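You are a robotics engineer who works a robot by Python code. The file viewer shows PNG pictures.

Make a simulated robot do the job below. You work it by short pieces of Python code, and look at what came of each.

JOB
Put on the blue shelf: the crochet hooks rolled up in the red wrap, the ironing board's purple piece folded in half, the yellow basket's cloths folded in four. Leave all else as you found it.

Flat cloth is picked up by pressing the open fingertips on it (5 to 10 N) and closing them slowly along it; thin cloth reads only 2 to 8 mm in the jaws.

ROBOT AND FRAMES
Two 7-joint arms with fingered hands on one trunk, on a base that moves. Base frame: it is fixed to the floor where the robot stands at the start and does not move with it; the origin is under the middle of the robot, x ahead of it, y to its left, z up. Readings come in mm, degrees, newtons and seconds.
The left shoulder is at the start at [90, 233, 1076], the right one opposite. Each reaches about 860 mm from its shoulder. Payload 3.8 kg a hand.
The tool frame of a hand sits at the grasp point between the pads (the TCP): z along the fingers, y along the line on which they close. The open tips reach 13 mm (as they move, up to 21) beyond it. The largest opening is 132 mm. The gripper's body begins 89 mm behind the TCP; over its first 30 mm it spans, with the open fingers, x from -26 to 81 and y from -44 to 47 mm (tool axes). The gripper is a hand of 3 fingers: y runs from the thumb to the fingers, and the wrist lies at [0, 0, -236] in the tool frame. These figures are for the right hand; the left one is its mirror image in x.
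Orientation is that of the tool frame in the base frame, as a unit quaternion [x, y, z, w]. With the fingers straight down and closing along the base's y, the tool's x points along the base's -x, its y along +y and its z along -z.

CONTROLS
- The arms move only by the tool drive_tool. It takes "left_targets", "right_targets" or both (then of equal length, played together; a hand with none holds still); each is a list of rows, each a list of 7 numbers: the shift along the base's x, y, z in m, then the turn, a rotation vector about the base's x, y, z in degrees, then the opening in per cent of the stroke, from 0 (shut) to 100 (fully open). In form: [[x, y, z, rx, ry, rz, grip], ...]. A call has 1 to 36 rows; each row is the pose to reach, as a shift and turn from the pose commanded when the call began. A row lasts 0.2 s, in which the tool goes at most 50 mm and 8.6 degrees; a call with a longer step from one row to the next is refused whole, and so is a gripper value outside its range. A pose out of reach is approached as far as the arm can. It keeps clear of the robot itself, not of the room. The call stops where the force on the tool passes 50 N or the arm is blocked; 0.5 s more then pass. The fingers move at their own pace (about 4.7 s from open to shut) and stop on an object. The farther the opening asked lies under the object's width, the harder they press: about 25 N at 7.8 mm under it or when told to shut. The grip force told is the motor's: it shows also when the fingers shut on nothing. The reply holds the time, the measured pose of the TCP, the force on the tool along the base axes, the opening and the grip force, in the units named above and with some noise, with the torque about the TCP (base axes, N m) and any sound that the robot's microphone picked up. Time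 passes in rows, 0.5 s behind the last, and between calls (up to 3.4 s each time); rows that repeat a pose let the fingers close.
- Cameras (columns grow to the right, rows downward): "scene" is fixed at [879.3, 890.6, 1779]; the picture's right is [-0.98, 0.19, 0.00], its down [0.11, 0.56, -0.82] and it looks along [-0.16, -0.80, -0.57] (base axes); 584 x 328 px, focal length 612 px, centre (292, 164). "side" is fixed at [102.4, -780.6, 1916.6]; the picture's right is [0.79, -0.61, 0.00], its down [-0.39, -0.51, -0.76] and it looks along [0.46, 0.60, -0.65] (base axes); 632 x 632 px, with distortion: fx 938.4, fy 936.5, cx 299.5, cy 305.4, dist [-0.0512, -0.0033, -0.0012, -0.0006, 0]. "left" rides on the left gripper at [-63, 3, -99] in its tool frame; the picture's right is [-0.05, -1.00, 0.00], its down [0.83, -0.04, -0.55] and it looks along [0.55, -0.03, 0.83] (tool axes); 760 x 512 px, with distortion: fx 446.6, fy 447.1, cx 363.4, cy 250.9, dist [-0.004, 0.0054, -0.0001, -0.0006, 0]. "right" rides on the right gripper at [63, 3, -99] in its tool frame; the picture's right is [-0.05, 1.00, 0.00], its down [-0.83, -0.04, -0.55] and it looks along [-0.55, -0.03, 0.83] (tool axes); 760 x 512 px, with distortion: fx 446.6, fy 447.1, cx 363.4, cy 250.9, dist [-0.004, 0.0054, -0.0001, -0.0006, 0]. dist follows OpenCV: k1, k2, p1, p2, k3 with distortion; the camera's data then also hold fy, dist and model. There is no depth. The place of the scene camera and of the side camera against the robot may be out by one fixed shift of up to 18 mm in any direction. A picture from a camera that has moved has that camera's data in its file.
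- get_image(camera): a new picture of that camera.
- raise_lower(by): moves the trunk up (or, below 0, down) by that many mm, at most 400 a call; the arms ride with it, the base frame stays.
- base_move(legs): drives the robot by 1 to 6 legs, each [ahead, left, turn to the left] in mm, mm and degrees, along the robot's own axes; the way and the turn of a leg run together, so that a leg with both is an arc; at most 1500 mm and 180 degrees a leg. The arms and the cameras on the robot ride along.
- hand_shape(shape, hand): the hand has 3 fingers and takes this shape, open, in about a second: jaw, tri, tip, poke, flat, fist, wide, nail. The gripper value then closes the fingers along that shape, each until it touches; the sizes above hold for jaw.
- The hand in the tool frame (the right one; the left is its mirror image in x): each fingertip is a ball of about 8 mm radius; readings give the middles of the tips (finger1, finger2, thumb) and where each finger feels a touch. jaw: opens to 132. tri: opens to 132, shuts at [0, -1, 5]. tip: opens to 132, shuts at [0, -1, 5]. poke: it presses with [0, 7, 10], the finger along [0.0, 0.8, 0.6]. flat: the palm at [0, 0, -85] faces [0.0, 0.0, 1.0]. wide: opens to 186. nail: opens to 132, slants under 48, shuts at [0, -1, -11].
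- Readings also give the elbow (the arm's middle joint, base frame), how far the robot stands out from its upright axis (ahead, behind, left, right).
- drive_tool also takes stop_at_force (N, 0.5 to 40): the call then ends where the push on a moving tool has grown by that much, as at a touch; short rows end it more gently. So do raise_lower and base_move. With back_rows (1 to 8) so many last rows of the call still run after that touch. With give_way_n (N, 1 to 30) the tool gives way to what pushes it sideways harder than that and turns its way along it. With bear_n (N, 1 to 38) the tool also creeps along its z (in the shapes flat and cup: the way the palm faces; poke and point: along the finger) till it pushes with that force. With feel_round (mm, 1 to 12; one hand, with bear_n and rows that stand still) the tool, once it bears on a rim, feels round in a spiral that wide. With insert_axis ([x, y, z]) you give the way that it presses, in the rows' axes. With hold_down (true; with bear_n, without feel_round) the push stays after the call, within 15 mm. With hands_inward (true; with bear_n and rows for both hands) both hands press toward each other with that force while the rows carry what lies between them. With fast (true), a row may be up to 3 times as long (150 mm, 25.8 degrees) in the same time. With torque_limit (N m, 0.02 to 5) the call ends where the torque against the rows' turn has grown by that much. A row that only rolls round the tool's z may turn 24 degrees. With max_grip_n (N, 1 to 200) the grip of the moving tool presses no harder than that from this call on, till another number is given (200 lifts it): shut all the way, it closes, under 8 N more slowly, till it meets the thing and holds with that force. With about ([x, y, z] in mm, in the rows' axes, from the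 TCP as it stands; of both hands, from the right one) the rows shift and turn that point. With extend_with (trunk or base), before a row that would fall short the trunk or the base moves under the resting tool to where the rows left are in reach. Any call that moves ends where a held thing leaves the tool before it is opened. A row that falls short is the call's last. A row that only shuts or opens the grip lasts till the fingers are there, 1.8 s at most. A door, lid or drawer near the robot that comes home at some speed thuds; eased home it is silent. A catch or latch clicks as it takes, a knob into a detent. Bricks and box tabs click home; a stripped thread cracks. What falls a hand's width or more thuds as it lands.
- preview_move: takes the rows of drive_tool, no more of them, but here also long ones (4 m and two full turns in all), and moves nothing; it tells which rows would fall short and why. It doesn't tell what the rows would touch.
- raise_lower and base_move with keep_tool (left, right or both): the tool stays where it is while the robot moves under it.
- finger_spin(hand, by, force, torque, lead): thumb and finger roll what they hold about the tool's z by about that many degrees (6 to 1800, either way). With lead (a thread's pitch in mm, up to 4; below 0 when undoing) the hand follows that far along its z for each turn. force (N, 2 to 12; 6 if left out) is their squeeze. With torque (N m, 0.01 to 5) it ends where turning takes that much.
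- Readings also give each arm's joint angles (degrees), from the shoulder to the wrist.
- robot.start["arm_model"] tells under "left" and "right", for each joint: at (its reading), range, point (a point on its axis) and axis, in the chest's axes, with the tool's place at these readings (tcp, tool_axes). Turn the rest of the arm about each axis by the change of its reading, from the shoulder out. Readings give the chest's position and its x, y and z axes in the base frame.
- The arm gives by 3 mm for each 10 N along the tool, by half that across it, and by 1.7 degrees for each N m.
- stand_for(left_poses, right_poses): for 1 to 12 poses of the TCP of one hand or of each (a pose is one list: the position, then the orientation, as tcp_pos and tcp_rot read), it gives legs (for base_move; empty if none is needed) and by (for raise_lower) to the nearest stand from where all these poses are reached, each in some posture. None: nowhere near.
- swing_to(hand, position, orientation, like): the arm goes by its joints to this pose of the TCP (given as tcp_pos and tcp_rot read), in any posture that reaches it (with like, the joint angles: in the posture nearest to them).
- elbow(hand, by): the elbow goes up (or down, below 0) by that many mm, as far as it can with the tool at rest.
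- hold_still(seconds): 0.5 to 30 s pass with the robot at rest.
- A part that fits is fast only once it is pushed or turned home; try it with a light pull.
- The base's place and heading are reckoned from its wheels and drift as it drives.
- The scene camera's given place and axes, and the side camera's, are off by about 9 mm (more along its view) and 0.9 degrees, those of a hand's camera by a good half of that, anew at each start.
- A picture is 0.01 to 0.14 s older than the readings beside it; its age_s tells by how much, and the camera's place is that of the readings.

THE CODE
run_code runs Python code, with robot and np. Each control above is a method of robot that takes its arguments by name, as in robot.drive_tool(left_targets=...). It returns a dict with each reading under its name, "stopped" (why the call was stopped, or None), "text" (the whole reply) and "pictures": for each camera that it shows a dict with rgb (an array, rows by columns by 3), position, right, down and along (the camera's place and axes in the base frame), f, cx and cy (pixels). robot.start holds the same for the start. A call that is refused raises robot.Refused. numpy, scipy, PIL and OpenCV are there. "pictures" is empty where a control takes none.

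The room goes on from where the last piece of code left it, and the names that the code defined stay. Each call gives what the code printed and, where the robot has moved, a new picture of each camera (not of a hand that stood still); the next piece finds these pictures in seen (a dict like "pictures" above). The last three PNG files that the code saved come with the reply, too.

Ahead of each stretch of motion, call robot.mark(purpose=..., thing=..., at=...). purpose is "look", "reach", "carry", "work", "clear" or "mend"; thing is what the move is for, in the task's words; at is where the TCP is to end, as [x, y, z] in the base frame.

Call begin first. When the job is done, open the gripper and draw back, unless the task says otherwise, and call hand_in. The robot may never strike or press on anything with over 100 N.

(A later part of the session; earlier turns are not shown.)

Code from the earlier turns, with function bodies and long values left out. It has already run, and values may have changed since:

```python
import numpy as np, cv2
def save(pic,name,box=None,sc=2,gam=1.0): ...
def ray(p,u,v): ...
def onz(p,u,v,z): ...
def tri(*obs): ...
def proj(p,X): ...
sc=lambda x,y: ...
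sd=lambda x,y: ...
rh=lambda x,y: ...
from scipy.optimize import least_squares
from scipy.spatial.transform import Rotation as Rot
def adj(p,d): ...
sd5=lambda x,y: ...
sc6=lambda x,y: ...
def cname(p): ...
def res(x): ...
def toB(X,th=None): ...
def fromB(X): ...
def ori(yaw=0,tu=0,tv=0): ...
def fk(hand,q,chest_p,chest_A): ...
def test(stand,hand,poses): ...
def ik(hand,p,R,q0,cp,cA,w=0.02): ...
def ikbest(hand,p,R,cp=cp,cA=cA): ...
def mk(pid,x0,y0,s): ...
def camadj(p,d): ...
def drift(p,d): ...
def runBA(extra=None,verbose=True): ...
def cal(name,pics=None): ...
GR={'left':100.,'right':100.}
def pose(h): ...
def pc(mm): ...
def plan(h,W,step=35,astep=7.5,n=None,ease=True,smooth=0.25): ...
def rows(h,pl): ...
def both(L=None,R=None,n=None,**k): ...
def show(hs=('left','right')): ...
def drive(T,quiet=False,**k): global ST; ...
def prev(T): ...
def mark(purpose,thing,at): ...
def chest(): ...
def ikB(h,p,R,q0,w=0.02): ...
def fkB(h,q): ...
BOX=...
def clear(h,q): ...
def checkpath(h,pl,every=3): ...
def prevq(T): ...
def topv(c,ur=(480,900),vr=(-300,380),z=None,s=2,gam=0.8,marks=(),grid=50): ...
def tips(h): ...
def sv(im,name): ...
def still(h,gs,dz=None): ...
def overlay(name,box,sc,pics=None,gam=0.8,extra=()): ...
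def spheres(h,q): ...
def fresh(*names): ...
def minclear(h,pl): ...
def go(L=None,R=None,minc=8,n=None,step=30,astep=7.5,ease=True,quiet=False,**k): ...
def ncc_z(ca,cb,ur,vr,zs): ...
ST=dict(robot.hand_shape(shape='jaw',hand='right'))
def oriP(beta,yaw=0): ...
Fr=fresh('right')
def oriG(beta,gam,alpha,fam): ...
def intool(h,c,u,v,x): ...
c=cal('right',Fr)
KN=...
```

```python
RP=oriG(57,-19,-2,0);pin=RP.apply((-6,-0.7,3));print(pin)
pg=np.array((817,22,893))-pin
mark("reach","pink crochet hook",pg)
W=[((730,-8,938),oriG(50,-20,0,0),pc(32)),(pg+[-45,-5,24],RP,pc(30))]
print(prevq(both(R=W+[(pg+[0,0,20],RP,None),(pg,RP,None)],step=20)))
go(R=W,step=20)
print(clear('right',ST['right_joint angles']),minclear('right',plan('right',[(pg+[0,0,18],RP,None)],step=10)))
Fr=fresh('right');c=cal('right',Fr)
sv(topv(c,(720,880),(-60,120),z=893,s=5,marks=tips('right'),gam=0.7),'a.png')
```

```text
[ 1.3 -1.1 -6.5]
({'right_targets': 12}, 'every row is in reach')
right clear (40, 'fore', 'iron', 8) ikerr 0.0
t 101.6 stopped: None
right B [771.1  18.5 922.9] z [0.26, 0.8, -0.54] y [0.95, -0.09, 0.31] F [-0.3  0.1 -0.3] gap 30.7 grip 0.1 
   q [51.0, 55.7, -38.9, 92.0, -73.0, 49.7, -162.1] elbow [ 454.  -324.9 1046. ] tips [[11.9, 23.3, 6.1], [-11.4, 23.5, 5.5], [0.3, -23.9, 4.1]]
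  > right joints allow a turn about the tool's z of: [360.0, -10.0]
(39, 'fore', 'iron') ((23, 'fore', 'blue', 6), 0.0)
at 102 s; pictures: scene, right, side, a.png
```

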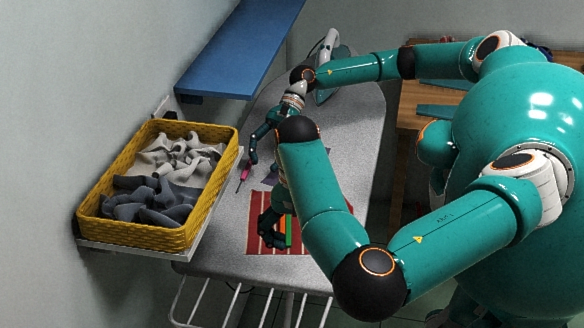

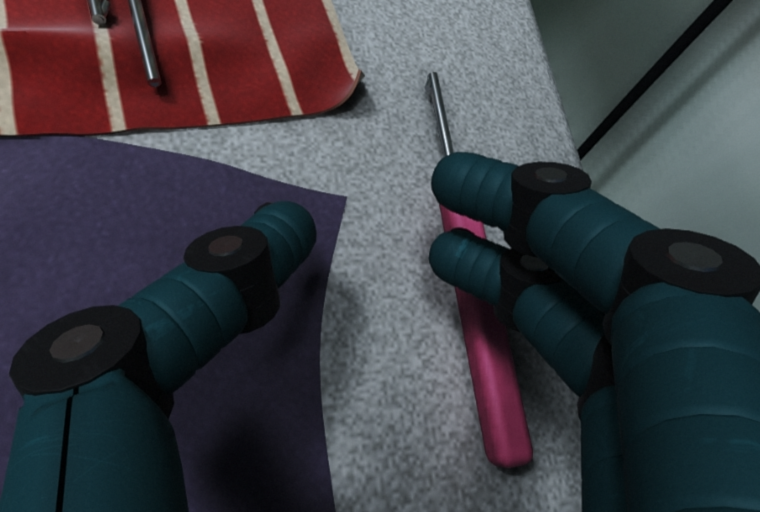

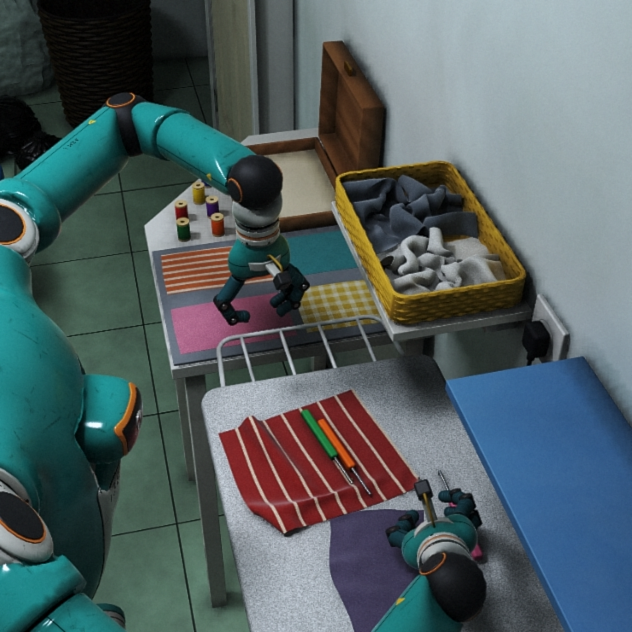

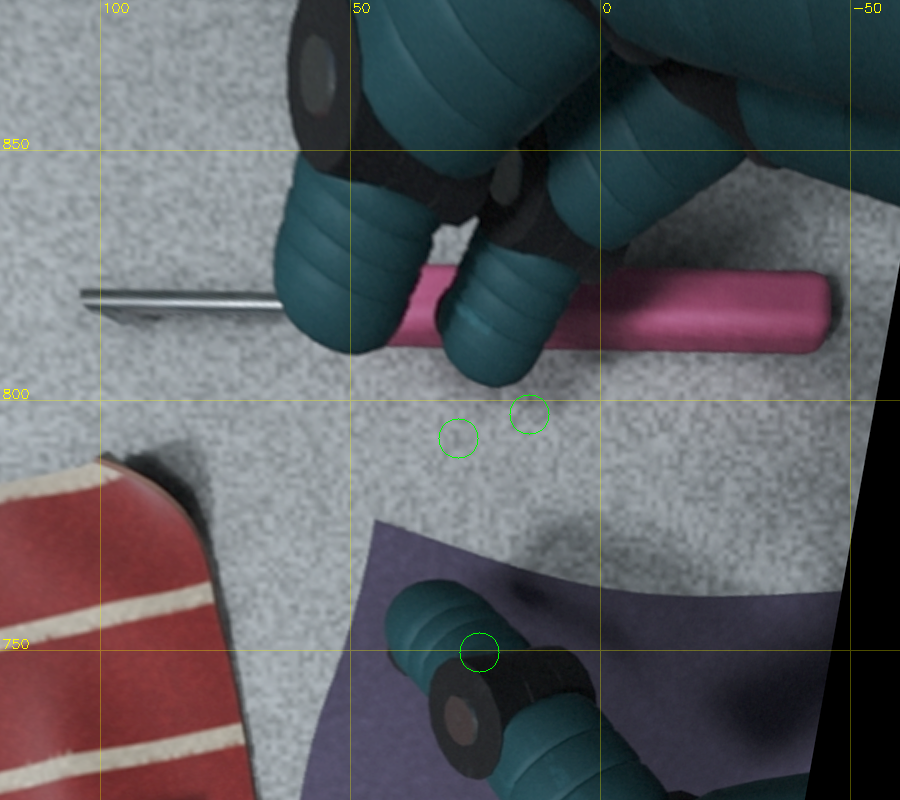

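```python
pg=np.array((819,14,892))-pin
mark("reach","pink crochet hook",pg)
go(R=[(pg+[-12,1,21],RP,None,14),(pg+[0,0,14],RP,None,8)],ease=False,quiet=True)
go(R=[(pg+[0,0,-12],RP,None,4)],ease=False,stop_at_force=2)
Fr=fresh('right');print(tips('right'))
```

```text
right clear (30, 'fore', 'blue', 0) ikerr 0.9
t 104.3 stopped: stopped in row 4 (right hand): the force on the tool changed by as much as was asked; the commanded pose now lies on the row's line, as far along as the tool got
right B [816.9  14.4 904.5] z [0.25, 0.8, -0.55] y [0.95, -0.09, 0.31] F [-0.1 -0.2  0.8] gap 29.7 grip 0.0 
   q [55.5, 48.9, -39.1, 76.9, -70.9, 54.4, -170.4] elbow [ 482.1 -291.8 1037.9] tips [[11.9, 23.3, 6.1], [-11.4, 23.5, 5.5], [-0.3, -24.4, 4.3]]
  > right_touch: [-, -, [-4.9, -26.5, 14.2]]
  > right joints allow a turn about the tool's z of: [360.0, 0.0]
  > stopped in row 4 (right hand): the force on the tool changed by as much as was asked; the commanded pose now lies on the row's line, as far along as the tool got
[[838.2  24.2 917.5]
 [842.8   9.8 899.8]
 [794.9  19.8 894.5]]
at 104 s; pictures: scene, right, side
```

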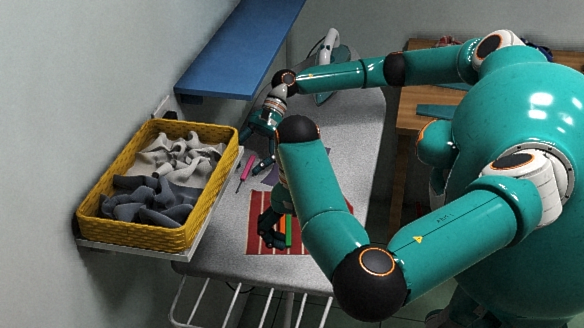

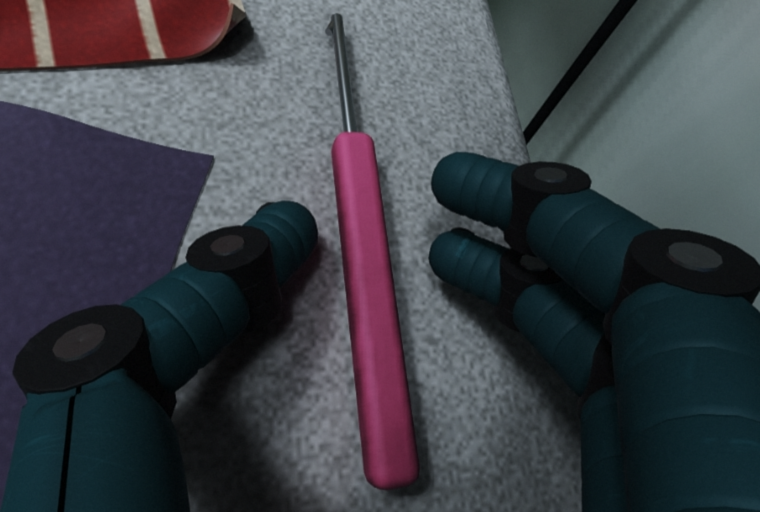

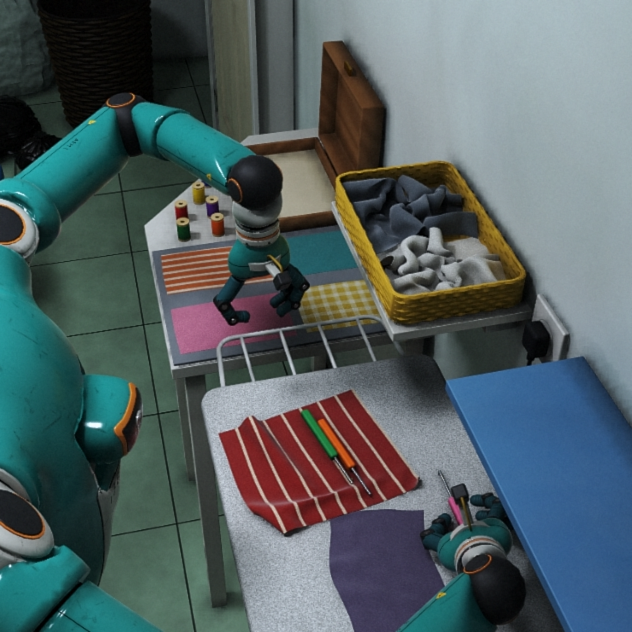

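```python
drive(still('right',[pc(g) for g in(25,20,15,10,5,0,0,0,0)],[-0.5,-1.2,-2,-2.8,-3.3,-3.5,-3.5,-3.5,-3.5]),max_grip_n=8)
print(tips('right'))
mark("carry","pink crochet hook",(681,175,915))
p,R_=pose('right')
go(R=[(p+[-3,0,16],None,None,6)],ease=False)
```

```text
t 107.3 stopped: None
right B [817.3  14.8 901.3] z [0.25, 0.8, -0.55] y [0.95, -0.09, 0.31] F [-0.1  0.6  2.1] gap 8.7 grip 7.4 
   q [55.4, 48.6, -39.2, 76.5, -71.0, 54.3, -170.9] elbow [ 482.4 -290.6 1036.2] tips [[11.7, 6.2, 2.6], [-12.3, 13.3, 4.9], [0.1, -10.1, 2.5]]
  > left_mean force: [-0.14, 0.36, -0.04]
  > right_mean force: [-0.08, 0.45, 1.84]
  > right_touch: [-, [-10.4, 8.7, 4.4], [-2.3, -3.7, 3.2]]
  > right joints allow a turn about the tool's z of: [360.0, 0.0]
[[821.6  23.2 910.9]
 [833.5  10.1 893.1]
 [808.3  17.7 896.9]]
right clear (23, 'fore', 'blue', 2) ikerr 0.0
t 108.4 stopped: None
right B [814.3  14.8 916.8] z [0.25, 0.8, -0.55] y [0.95, -0.09, 0.31] F [-0.1  0.6 -0.2] gap 8.6 grip 8.2 
   q [55.9, 50.0, -38.9, 78.9, -71.2, 54.5, -168.4] elbow [ 481.7 -296.4 1043.1] tips [[12.7, 5.4, 3.9], [-12.3, 13.3, 4.9], [0.1, -10.1, 2.5]]
  > right_touch: [-, [-8.9, 8.3, 3.5], [-2.1, -3.3, 4.5]]
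  > right joints allow a turn about the tool's z of: [360.0, 0.0]
at 108 s; pictures: scene, right, side
```

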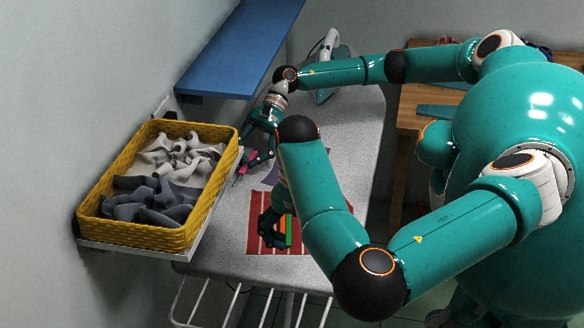

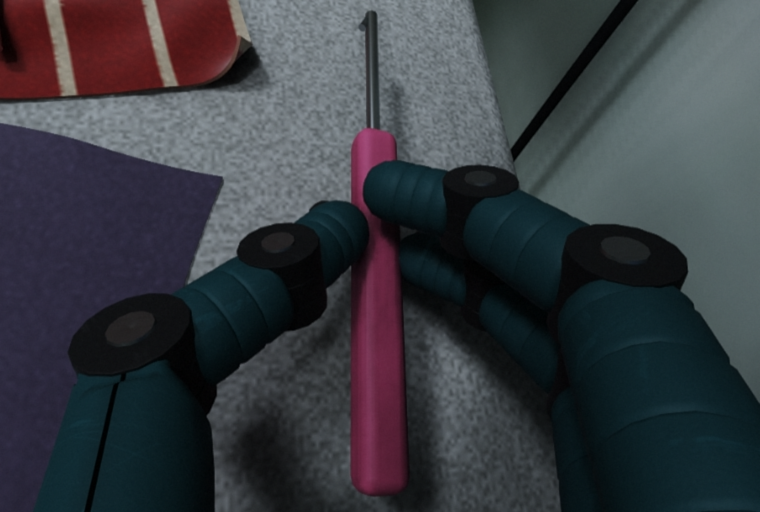

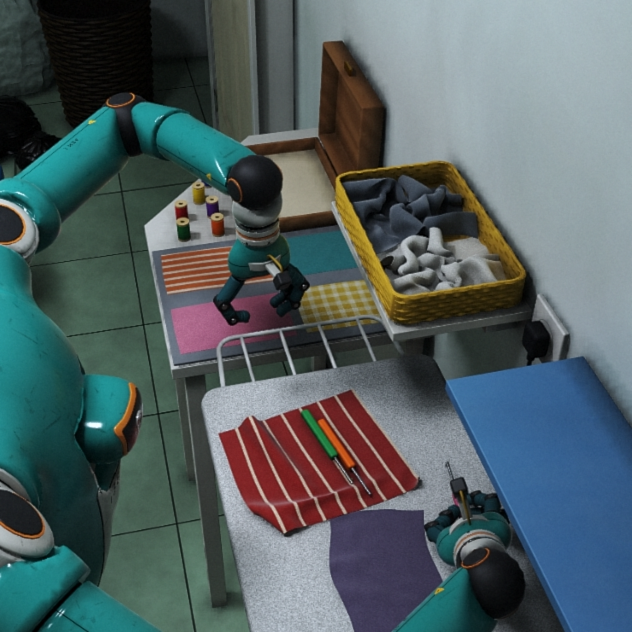

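```python
c=cal('right');t_=tips('right');mid=(t_[1]+t_[2])/2;print(mid)
rs=[ray(c,*uv) for uv in[(379,480),(374,134),(371,12)]]
def f(x):
    d=np.array([np.cos(x[4])*np.sin(x[3]),np.cos(x[4])*np.cos(x[3]),np.sin(x[4])]);r=[]
    for (o,rr),s in zip(rs,(2,99,149)):
        X=fromB(x[:3]+d*s);r+=list(np.cross(X-o,rr))
    r+=list(np.cross(mid-x[:3],d)*0.3);return r
s=least_squares(f,[810,-40,908,0.15,0]);print(s.x[:3],np.degrees(s.x[3:]),np.abs(s.fun).max())
print('side tip',toB(tri((cal('side'),447.5,462.5),(c,371,12))[0]))
PK=s.x
sv(topv(cal('side'),(600,800),(60,310),z=892,s=5,grid=25),'a.png')
```

```text
[818.   13.9 910.5]
[811.6 -46.  907.6] [7.2 0.6] 0.6715230293557902
side tip [836.  128.8 885.9]
at 108 s; pictures: a.png
```

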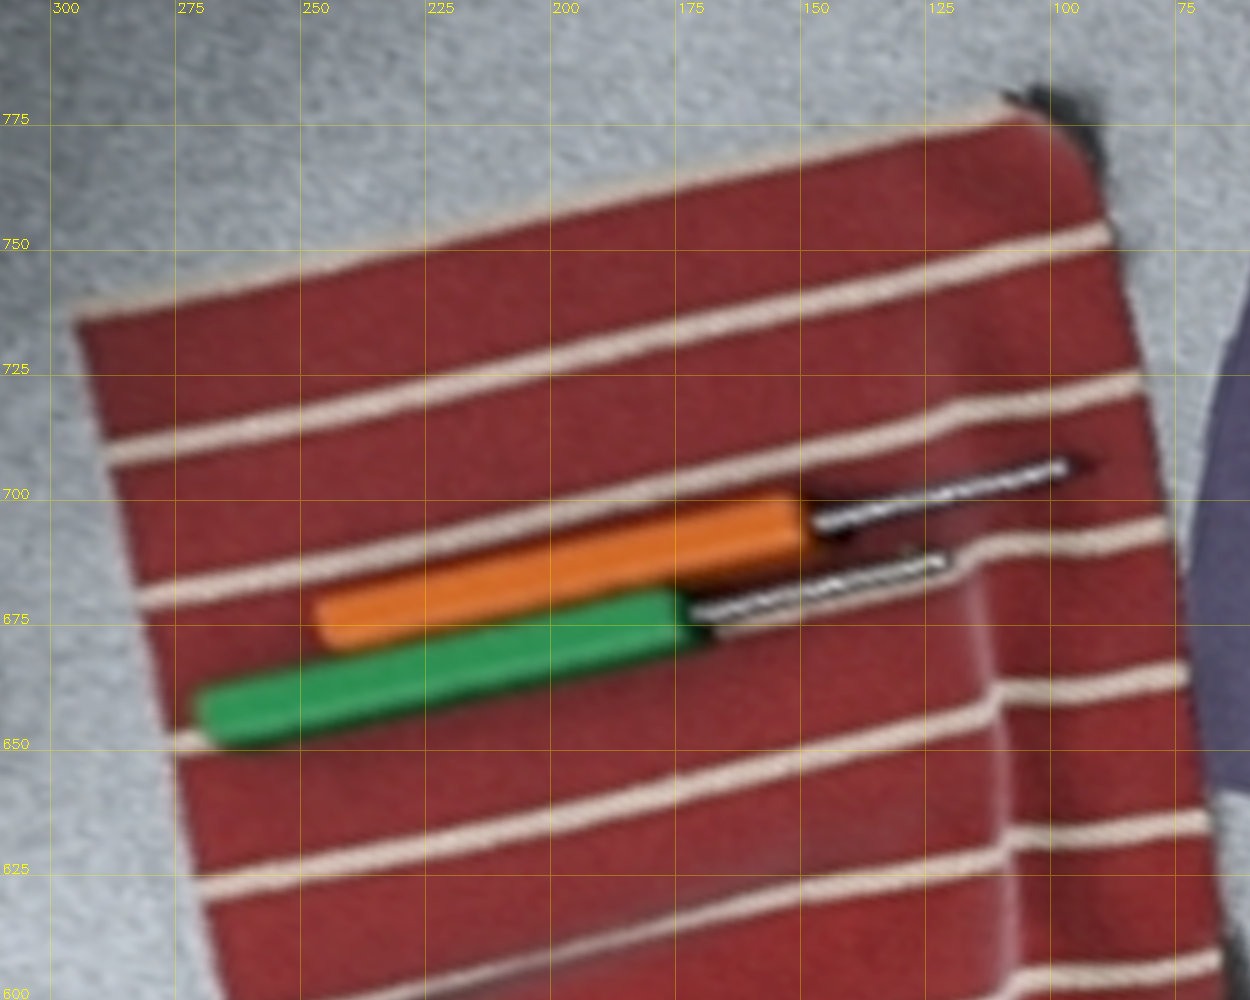

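```python
p0,R0=pose('right');endT=R0.inv().apply(PK[:3]-p0)
dZ=np.degrees(PK[3])+11.3
Rn=Rot.from_euler('z',dZ,degrees=True)*R0
end_t=np.array((693.5,125,884+11.5+6+1))
pt=end_t-Rn.apply(endT);print(pt,dZ)
W=[(p0+[-50,10,22],Rot.from_euler('z',2,degrees=True)*R0,None),(pt+[15,-50,34],Rot.from_euler('z',dZ*0.7,degrees=True)*R0,None),(pt+[0,0,20],Rn,None)]
print(prevq(both(R=W+[(pt,None,None)],step=20)))
checkpath('right',plan('right',W,step=20),every=2)
```

```text
[676.8 183.5 911.7] 18.4621333373563
({'right_targets': 15}, 'every row is in reach')
0 [806.1  15.6 920.8] [  55.   51.  -39.   81.  -71.   54. -167.] 0.0 (23, 'fore', 'blue')
2 [773.9  22.1 935.6] [  53.   55.  -38.   91.  -72.   52. -162.] 0.0 (32, 'fore', 'blue')
4 [747.6  41.  940.8] [  52.   56.  -39.   96.  -73.   52. -160.] 0.0 (45, 'fore', 'blue')
6 [725.   72.5 943.2] [  53.   55.  -41.  100.  -75.   51. -157.] 0.0 (55, 'fore', 'blue')
8 [704.8 108.1 944.9] [  55.   52.  -44.  103.  -78.   50. -153.] 0.0 (64, 'fore', 'blue')
10 [688.6 142.7 944.1] [  58.   49.  -46.  104.  -80.   50. -151.] 0.0 (68, 'fore', 'blue')
12 [678.9 175.4 934.4] [  59.   44.  -48.  101.  -81.   51. -153.] 0.0 (69, 'fore', 'blue')
13 [676.8 183.5 931.7] [  60.   43.  -49.  100.  -82.   51. -153.] 0.0 (69, 'fore', 'blue')
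at 108 s; pictures: scene, side
```

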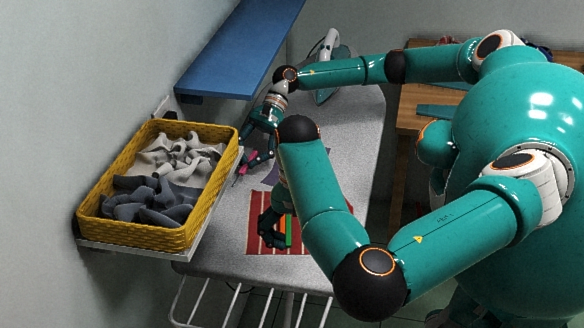

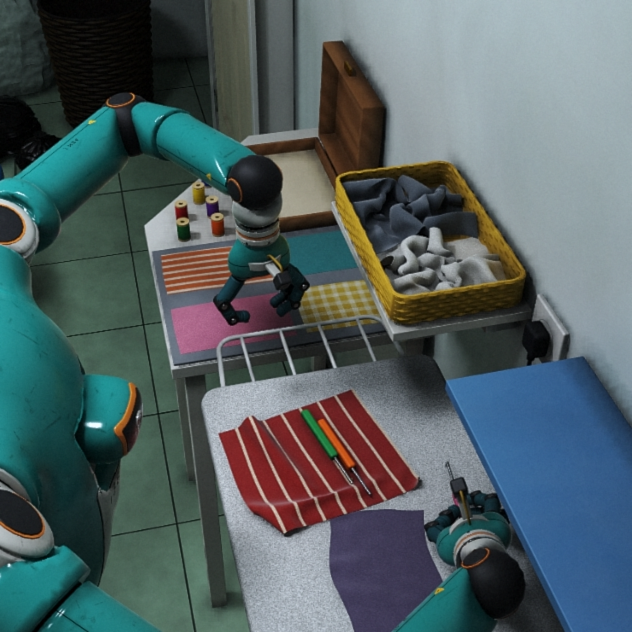

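```python
mark("carry","pink crochet hook",pt)
go(R=W,step=20)
Fr=fresh('right');c=cal('right',Fr)
p,R_=pose('right');e_=p+R_.apply(endT);d_=np.array([-np.sin(np.radians(11.3)),np.cos(np.radians(11.3)),0])
sv(topv(c,(620,760),(70,310),z=896,s=5,grid=25,marks=[e_,e_+100*d_,e_+150*d_],gam=0.7),'a.png')
```

```text
right clear (23, 'fore', 'blue', 0) ikerr 0.0
t 111.5 stopped: None
right B [677.3 183.3 932. ] z [-0.01, 0.84, -0.54] y [0.93, 0.21, 0.31] F [-0.3  0.3 -0.1] gap 6.4 grip 7.8 
   q [59.2, 42.2, -48.4, 100.4, -81.9, 51.4, -153.1] elbow [ 503.9 -255.1 1028. ] tips [[12.7, 5.4, 3.9], [-11.5, 11.9, 4.7], [0.0, -11.5, 4.1]]
  > right_touch: [-, [-8.6, 6.8, 4.4], [-2.0, -4.7, 4.8]]
  > right joints allow a turn about the tool's z of: [360.0, -20.0]
at 112 s; pictures: scene, right, side, a.png
```

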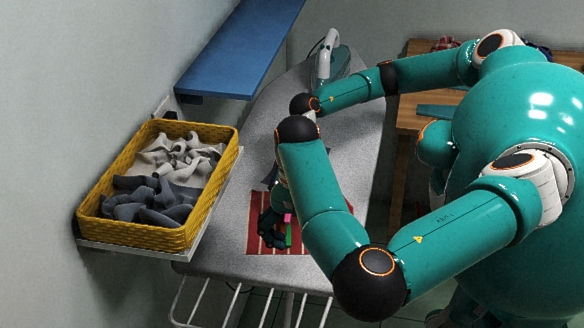

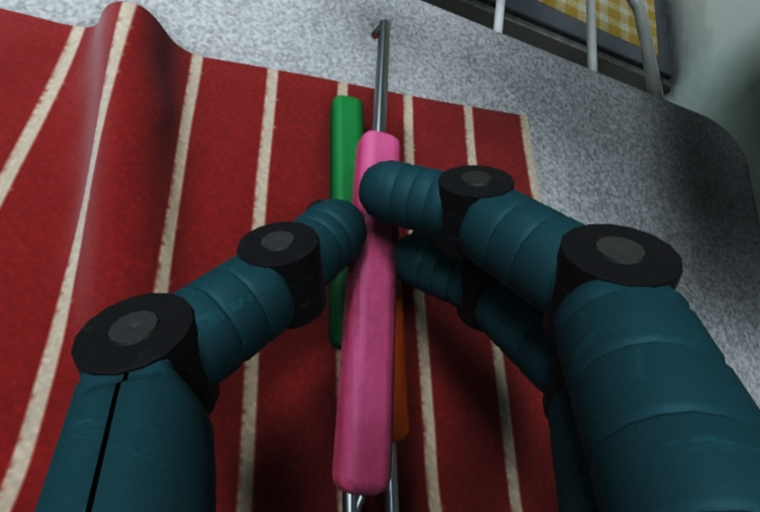

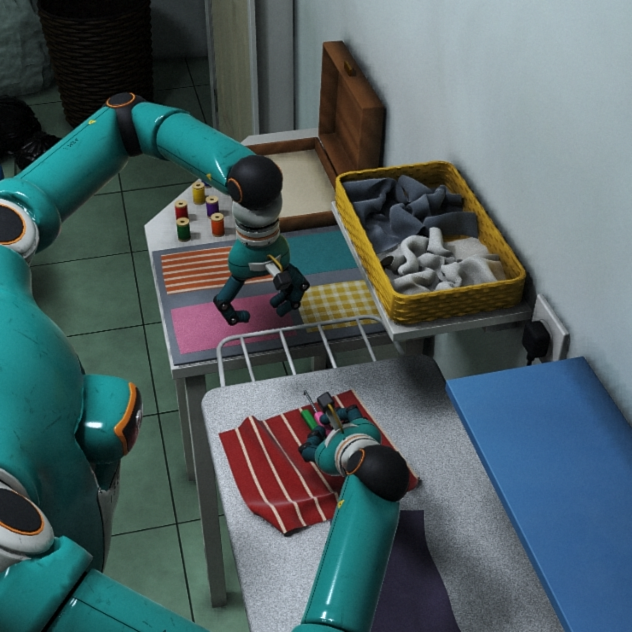

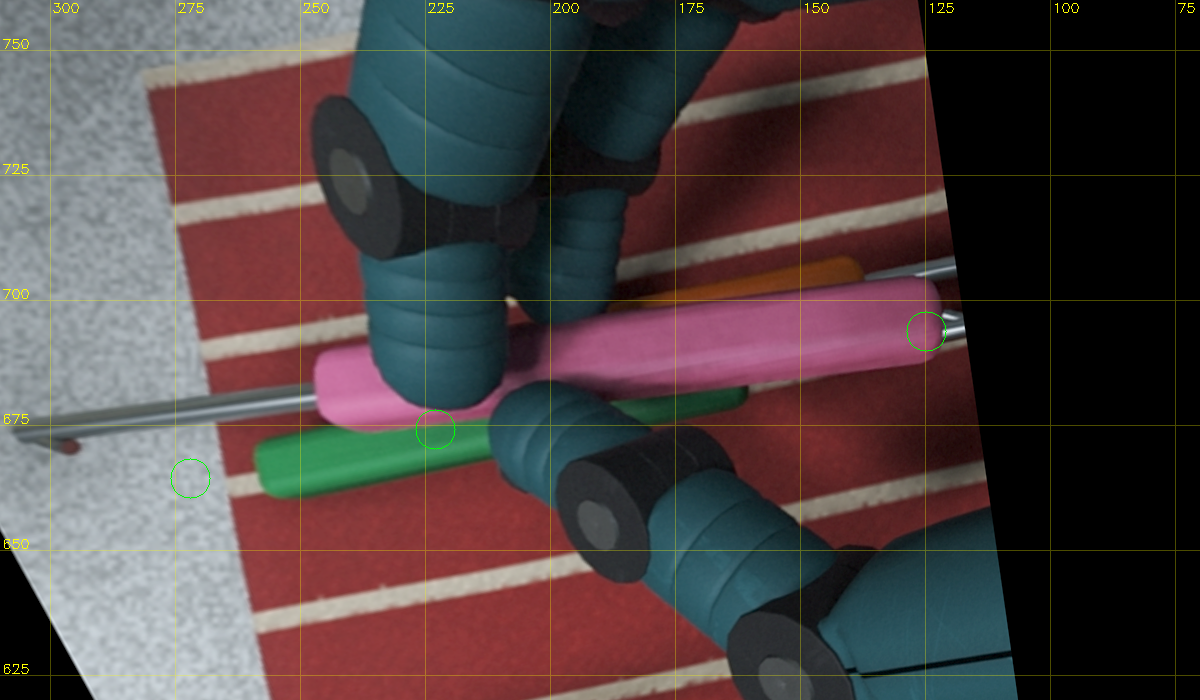

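```python
t_=tips('right');mid=(t_[1]+t_[2])/2
rs=[ray(c,*uv) for uv in[(361,480),(380,134),(384,21)]]
s=least_squares(f,[690,125,925,-0.1,0]);print(s.x[:3],np.degrees(s.x[3:]),np.abs(s.fun).max());PK=s.x
p0,R0=pose('right');endT=R0.inv().apply(PK[:3]-p0)
dZ=np.degrees(PK[3])+11.1
Rn=Rot.from_euler('z',dZ,degrees=True)*R0
end_t=np.array((672.5+(255-115)*0.196+1,115,902.5))
pt=end_t-Rn.apply(endT);print(pt,dZ)
mark("carry","pink crochet hook",pt)
go(R=[(pt+[0,0,8],Rn,None,8),(pt+[0,0,-6],Rn,None,2)],ease=False,stop_at_force=0.8)
print(tips('right'))
```

```text
[688.2 124.6 926. ] [-6.8 -1.3] 0.4484907758102765
[685.7 172.7 908.5] 4.259729986290418
right clear (58, 'fore', 'blue', 2) ikerr 0.0
t 112.5 stopped: stopped in row 2 (right hand): the force on the tool changed by as much as was asked; the commanded pose now lies on the row's line, as far along as the tool got
right B [679.2 181.2 928.2] z [-0.02, 0.84, -0.54] y [0.93, 0.22, 0.31] F [-0.2  0.5 -0.2] gap 6.4 grip 7.9 
   q [59.1, 41.9, -48.2, 98.9, -80.6, 52.5, -155.6] elbow [ 504.6 -253.7 1027. ] tips [[12.7, 5.4, 3.9], [-11.5, 11.9, 4.7], [0.0, -11.5, 4.1]]
  > right_touch: [-, [-8.2, 6.7, 3.9], [-3.2, -4.6, 5.2]]
  > right joints allow a turn about the tool's z of: [360.0, -10.0]
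  > stopped in row 2 (right hand): the force on the tool changed by as much as was asked; the commanded pose now lies on the row's line, as far along as the tool got
[[679.3 191.9 937.7]
 [694.4 182.1 920.3]
 [668.4 182.  922.5]]
at 113 s; pictures: scene, right, side
```

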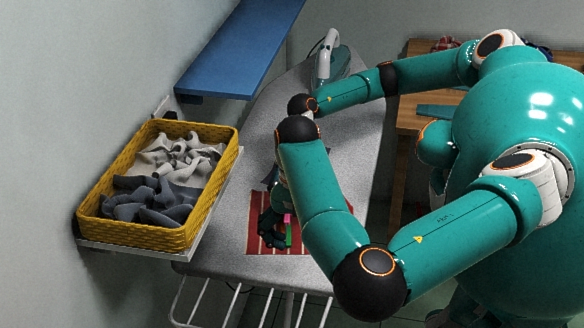

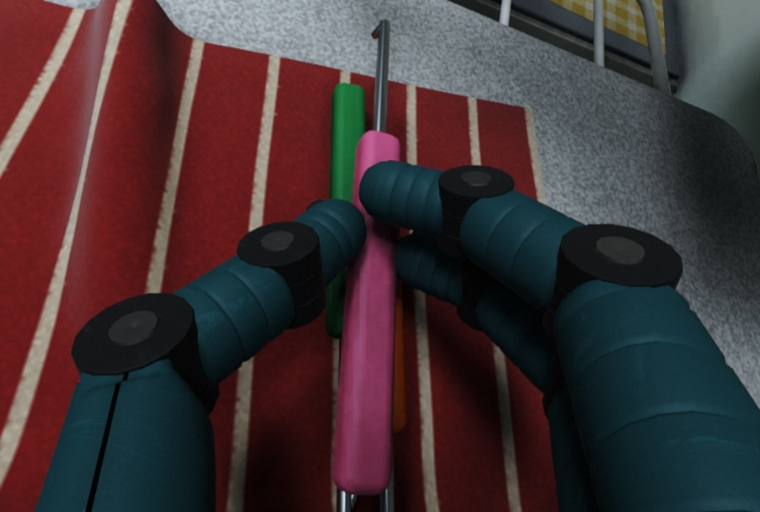

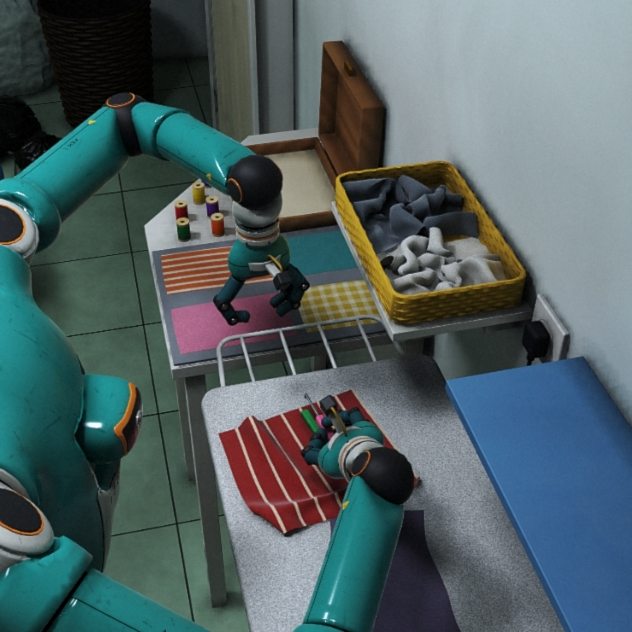

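```python
go(R=[(pt+[0,0,8],Rn,None,8),(pt+[0,0,-6],Rn,None,2)],ease=False,stop_at_force=2)
print(tips('right'))
```

```text
right clear (58, 'fore', 'blue', 1) ikerr 0.0
t 114.4 stopped: stopped in row 6 (right hand): the force on the tool changed by as much as was asked; the commanded pose now lies on the row's line, as far along as the tool got
right B [685.6 172.6 913.3] z [-0.08, 0.84, -0.54] y [0.91, 0.29, 0.31] F [-0.3  0.3  1.2] gap 6.4 grip 7.7 
   q [58.7, 40.2, -47.4, 93.1, -76.0, 56.6, -164.9] elbow [ 504.4 -246.  1020.9] tips [[12.7, 5.4, 3.9], [-11.5, 11.9, 4.7], [0.0, -11.5, 4.1]]
  > right_touch: [-, [-9.4, 7.3, 4.3], [-2.1, -3.5, 4.9]]
  > right joints allow a turn about the tool's z of: [360.0, 0.0]
  > stopped in row 6 (right hand): the force on the tool changed by as much as was asked; the commanded pose now lies on the row's line, as far along as the tool got
[[685.  183.4 922.8]
 [700.8 174.6 905.4]
 [674.9 172.8 907.5]]
at 114 s; pictures: scene, right, side
```

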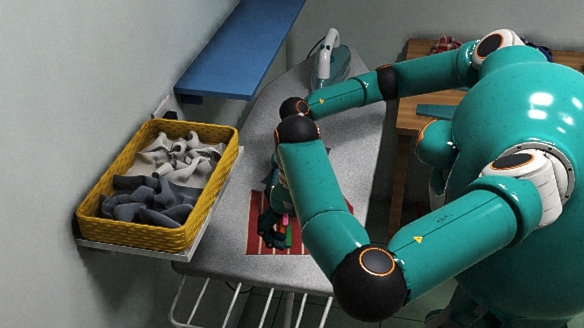

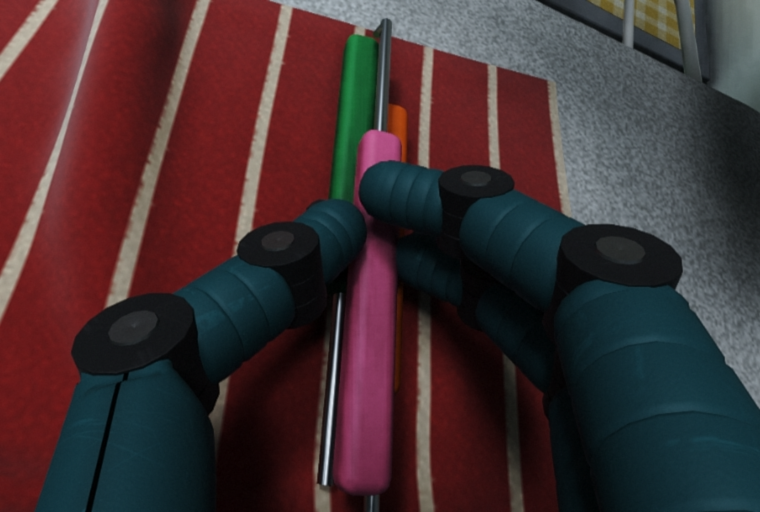

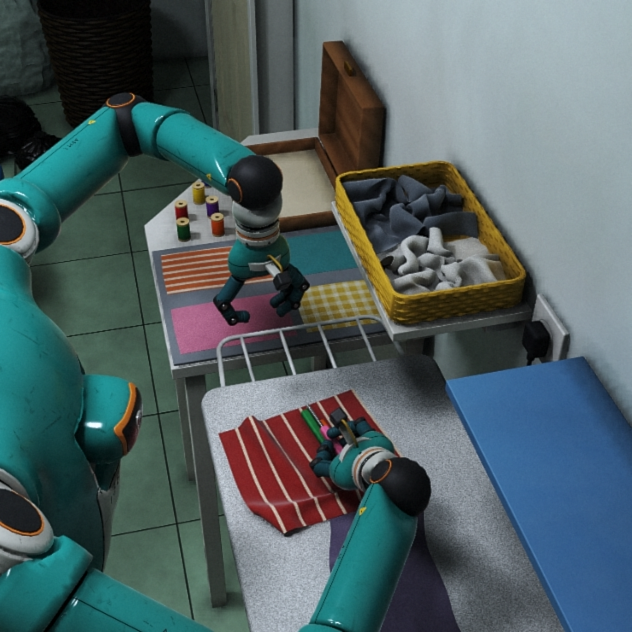

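```python
mark("clear","pink crochet hook",(660,60,980))
drive(still('right',[pc(g) for g in(10,14,18,21)],[0.5,1.2,2.2,3.2]),quiet=True,max_grip_n=200)
p,R_=pose('right')
go(R=[(p+[0,-6,22],None,pc(26),8),((675,110,965),oriG(35,-15,0,0),pc(30)),((650,50,985),ori(300,0,5),pc(30))],step=25)
F=fresh('side')
sv(topv(cal('side',F),(480,830),(0,350),s=3),'a.png')
save(F['side'],'b.png',(210,370,440,560),6,0.8)
```

```text
right clear (46, 'fore', 'blue', 2) ikerr 0.0
t 120.3 stopped: None
right B [650.1  50.  985.1] z [0.0, 0.09, -1.0] y [0.5, -0.86, -0.08] F [-0.2  0.1 -0.2] gap 29.4 grip 0.0 
   q [86.5, 50.0, -58.6, 109.3, -88.5, 94.8, -44.0] elbow [ 550.3 -248.8 1171. ] tips [[12.3, 22.8, 5.4], [-11.5, 22.8, 5.1], [0.4, -23.8, 4.6]]
  > right joints allow a turn about the tool's z of: [210.0, -120.0]
at 120 s; pictures: scene, right, side, a.png, b.png
```

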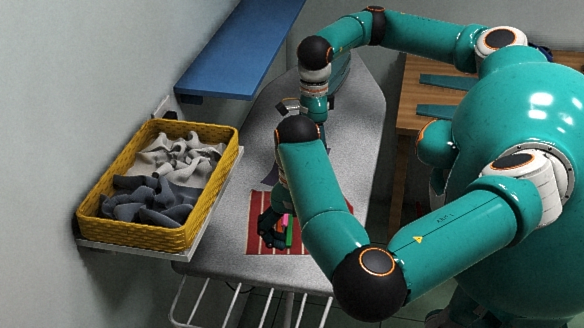

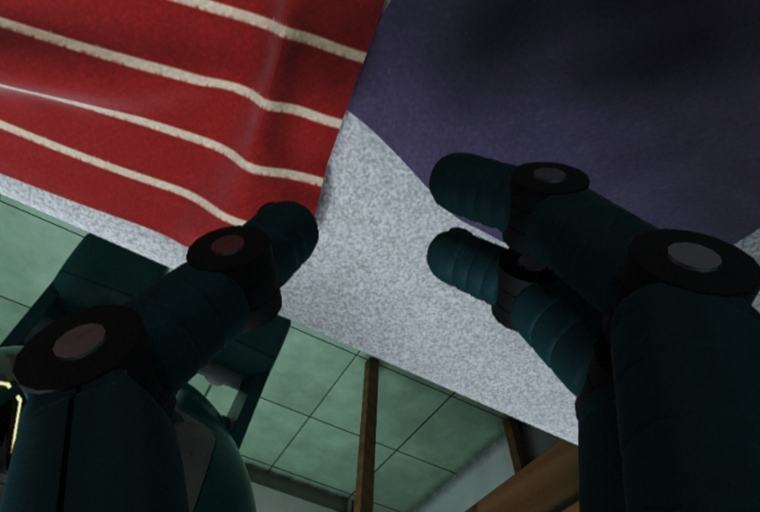

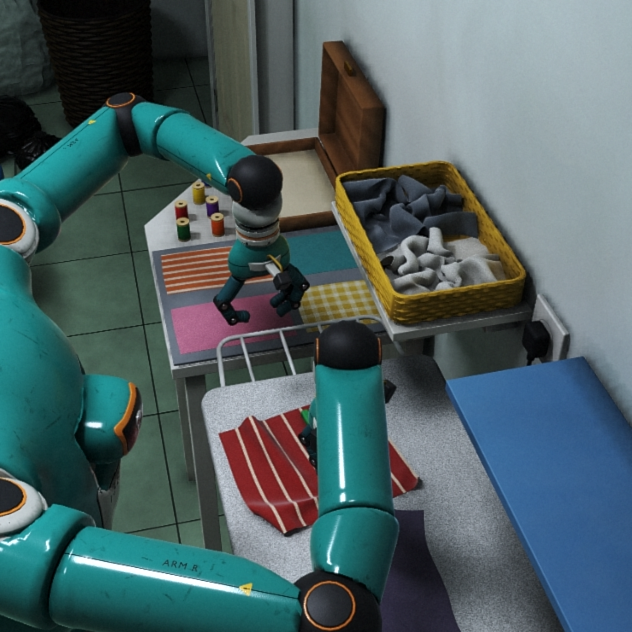

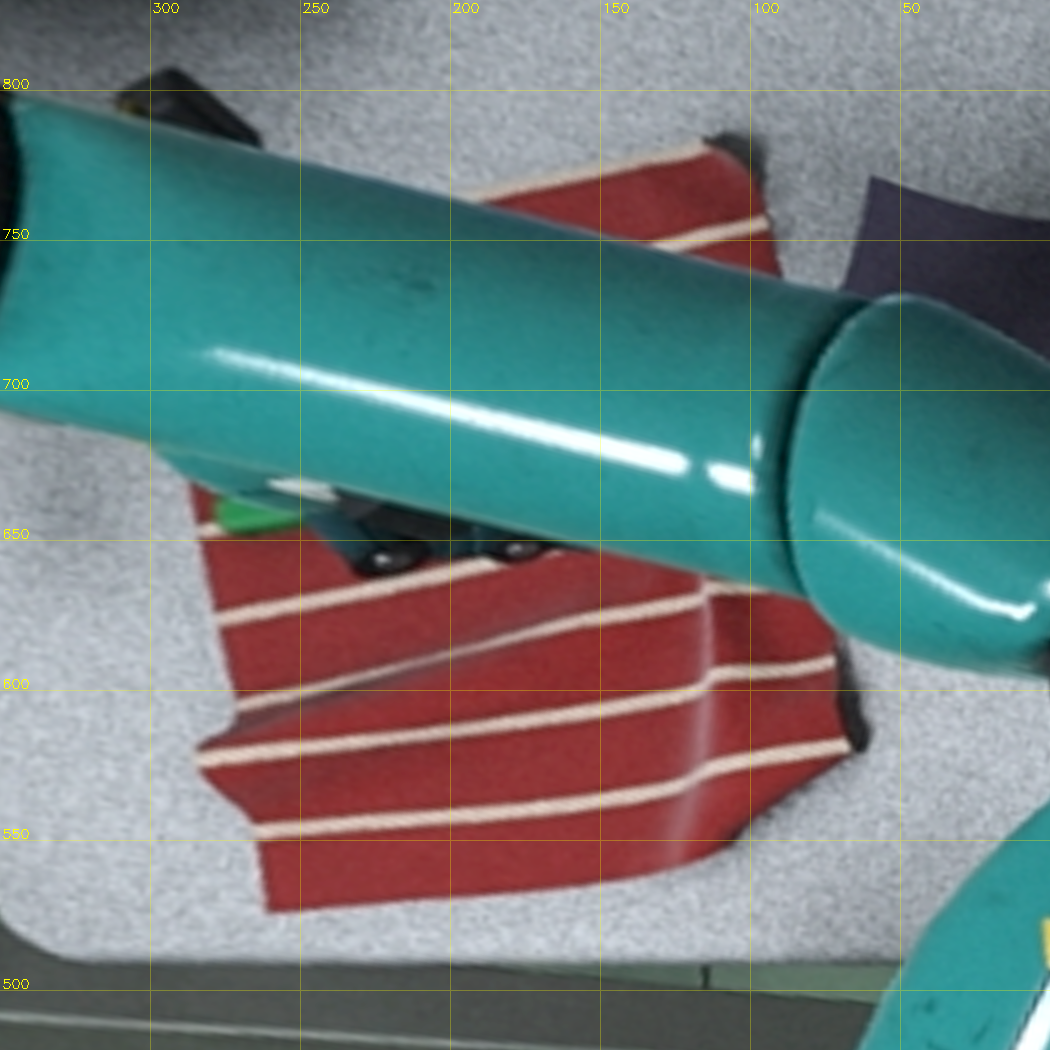

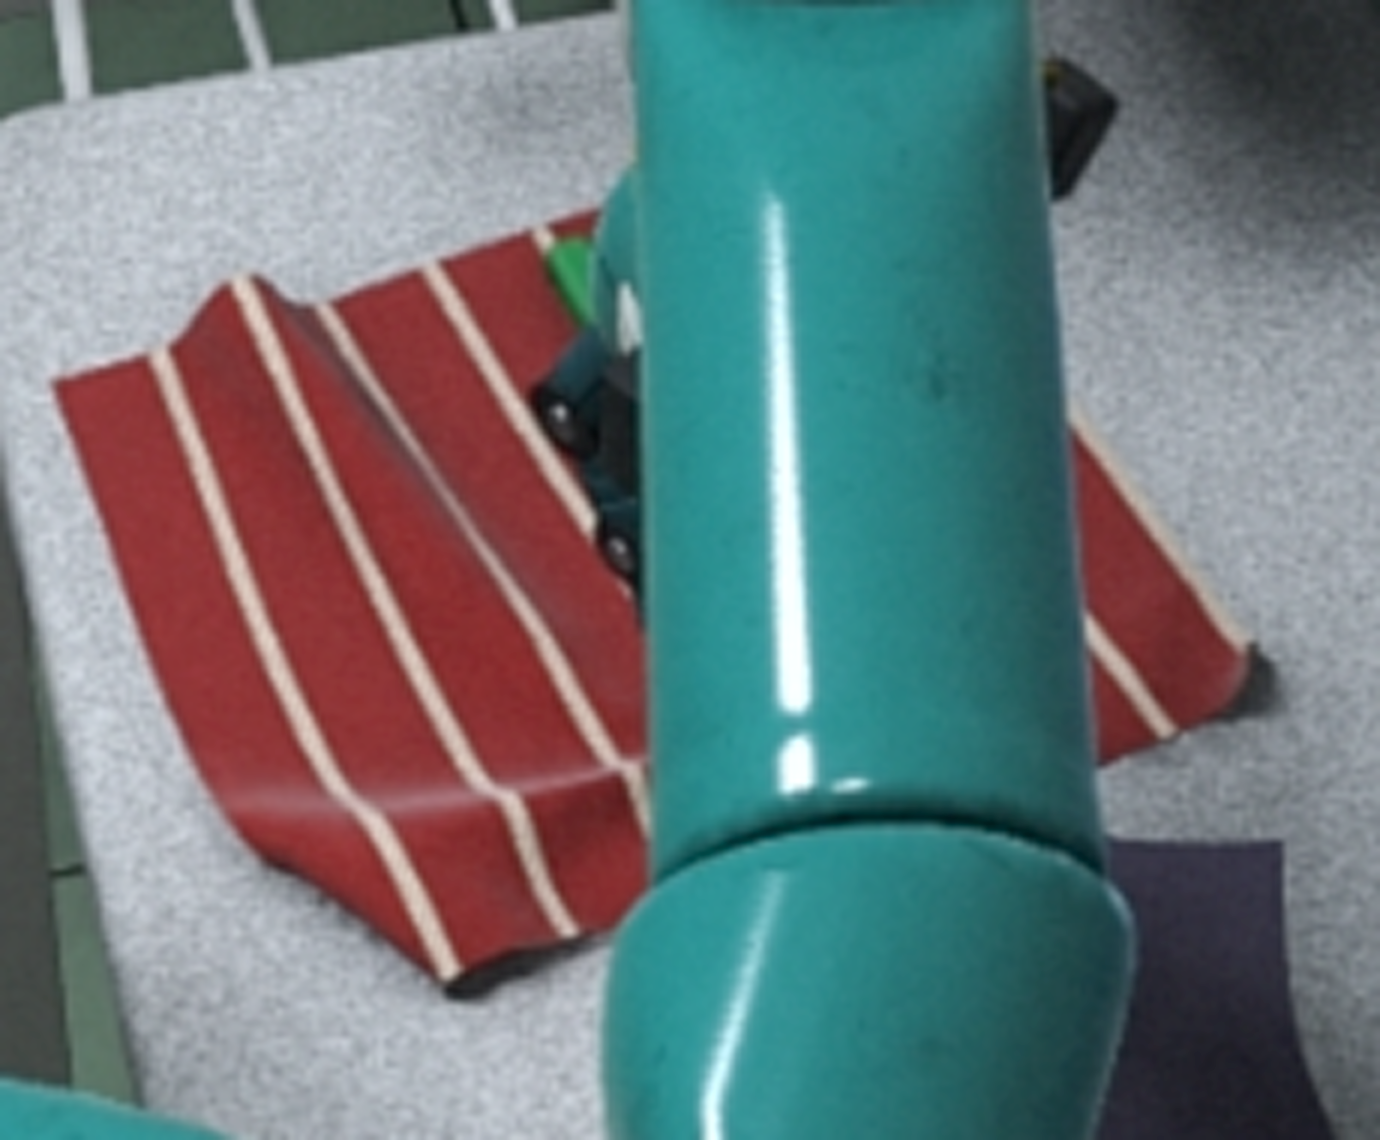

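```python
OFF={'left':np.array([0,0,7.]),'right':np.array([-4,8,-2.])}
def clear(h,q):
    best=(1e9,)
    for c,rr,nm in spheres(h,q):
        c=c+OFF[h]
        for k,(lo,hi) in BOX.items():
            d=np.linalg.norm(np.maximum(np.maximum(np.array(lo)-c,c-np.array(hi)),0))-rr
            if d<best[0]: best=(round(float(d)),nm,k)
    return best
BOX['bshelf']=((760,201,1065),(960,523,1083));BOX['blue']=((779,-560,1103),(960,66,1123))
def oriF(yaw,tilt,fy=11,side=0):
    """yaw absolute; tilt about the fold axis (fingers toward the fold frame's +n)"""
    Z=Rot.from_euler('z',fy,degrees=True);return Z*ori(yaw-fy,tilt,side)
WL=[((670,310,945),oriF(11,5),pc(50)),((705,280,915),oriF(11,5),pc(25)),((728,272,905),oriF(11,4),pc(18))]
WR=[((680,80,955),oriF(240,3),None),((730,110,930),oriF(200,3),pc(22)),((761,121,914),oriF(191,1.5,side=-2),pc(18))]
for h,W in(('left',WL),('right',WR)):
    print(h,minclear(h,plan(h,W,step=20)))
    q,e=ikB(h,np.array(W[-1][0])-[0,0,15],W[-1][1],ST[h+'_joint angles']+np.array([0,0,0,0,0,0,0 if h=='left' else 110]));print(q,e,clear(h,q))
print(prevq(both(L=WL,R=WR,step=20)))
save(seen['scene'],'a.png',(235,170,335,270),9,0.7)
```

```text
left ((10, 'hand', 'bshelf', 10), 0.0)
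[  79.8   48.4  -65.2   96.3 -102.6   88.9 -104.9] 0.005320091481519969 (11, 'hand', 'bshelf')
right ((29, 'fore', 'blue', 16), 0.0)
[ 90.9  26.4 -69.9  70.9 -99.9  89.7  50.5] 0.010538019814789742 (25, 'fore', 'blue')
({'left_targets': 17, 'right_targets': 17}, 'every row is in reach')
at 120 s; pictures: scene, side, a.png
```

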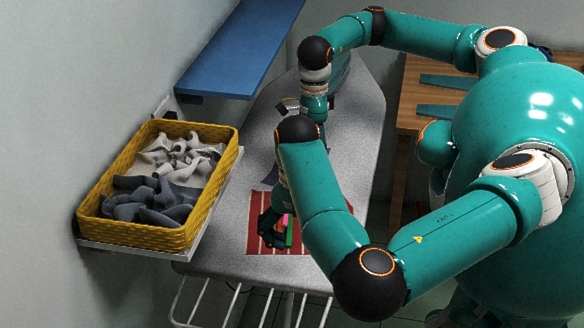

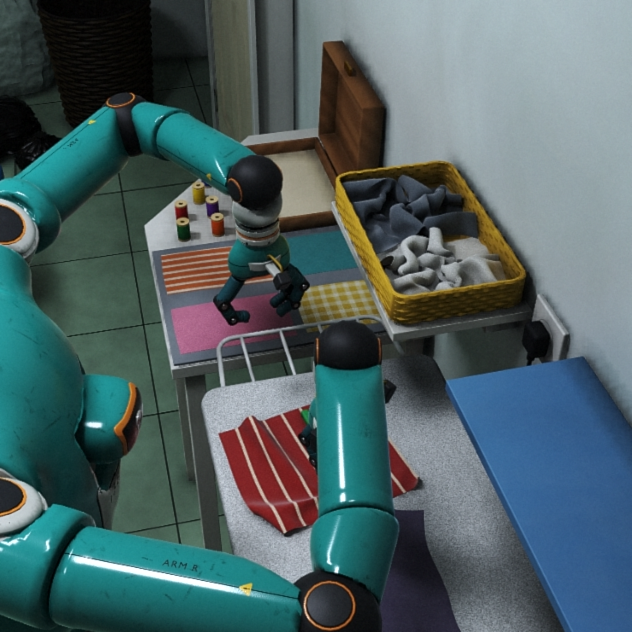

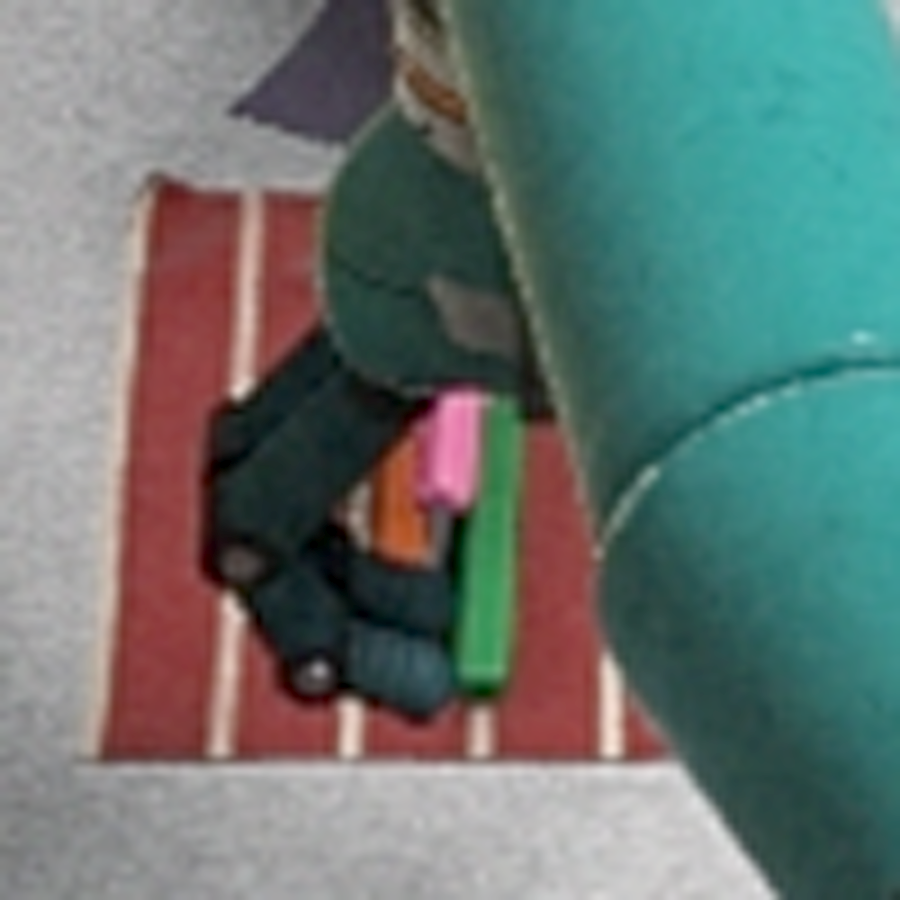

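```python
mark("reach","red wrap",(728,272,890))
ST=dict(robot.hand_shape(shape='jaw',hand='left'));GR['left']=pc(18)
WL=[((670,310,945),oriF(11,5),pc(18)),((705,280,917),oriF(11,5),None),((728,272,905),oriF(11,4),None)]
WR[-1]=((761,119,914),oriF(191,1,side=-1),pc(18))
go(L=WL,R=WR,step=20,n=22)
F=fresh('left','right')
sv(np.hstack([topv(cal('left',F),(640,800),(210,330),z=879,s=5,marks=tips('left'),gam=0.6,grid=25),topv(cal('right',F),(660,820),(60,220),z=885,s=5,marks=tips('right'),gam=0.6,grid=25)]),'a.png')
```

```text
left clear (10, 'hand', 'bshelf', 10) ikerr 0.0
right clear (24, 'fore', 'blue', 16) ikerr 0.0
t 126.2 stopped: None
left B [728.1 271.6 905.1] z [0.07, 0.02, -1.0] y [0.98, 0.19, 0.08] F [-0.6  0.5  0.1] gap 19.0 grip 0.0 
   q [80.3, 48.5, -63.6, 96.8, -102.2, 90.8, -104.8] elbow [ 555.5  523.3 1135. ] tips [[-11.8, 17.3, 5.0], [12.0, 17.0, 5.3], [0.3, -18.1, 4.4]]
right B [760.6 119.3 913.6] z [0.02, -0.02, -1.0] y [-0.98, -0.19, -0.02] F [-0.1  0.4  0. ] gap 18.5 grip 0.1 
   q [90.0, 26.5, -66.0, 71.0, -100.8, 92.7, 49.9] elbow [ 584.4 -122.4 1142.1] tips [[12.7, 16.7, 5.2], [-12.2, 17.3, 5.2], [0.2, -17.7, 3.2]]
  > left joints allow a turn about the tool's z of: [60.0, -280.0]
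  > right joints allow a turn about the tool's z of: [120.0, -220.0]
at 126 s; pictures: scene, right, left, side, a.png
```

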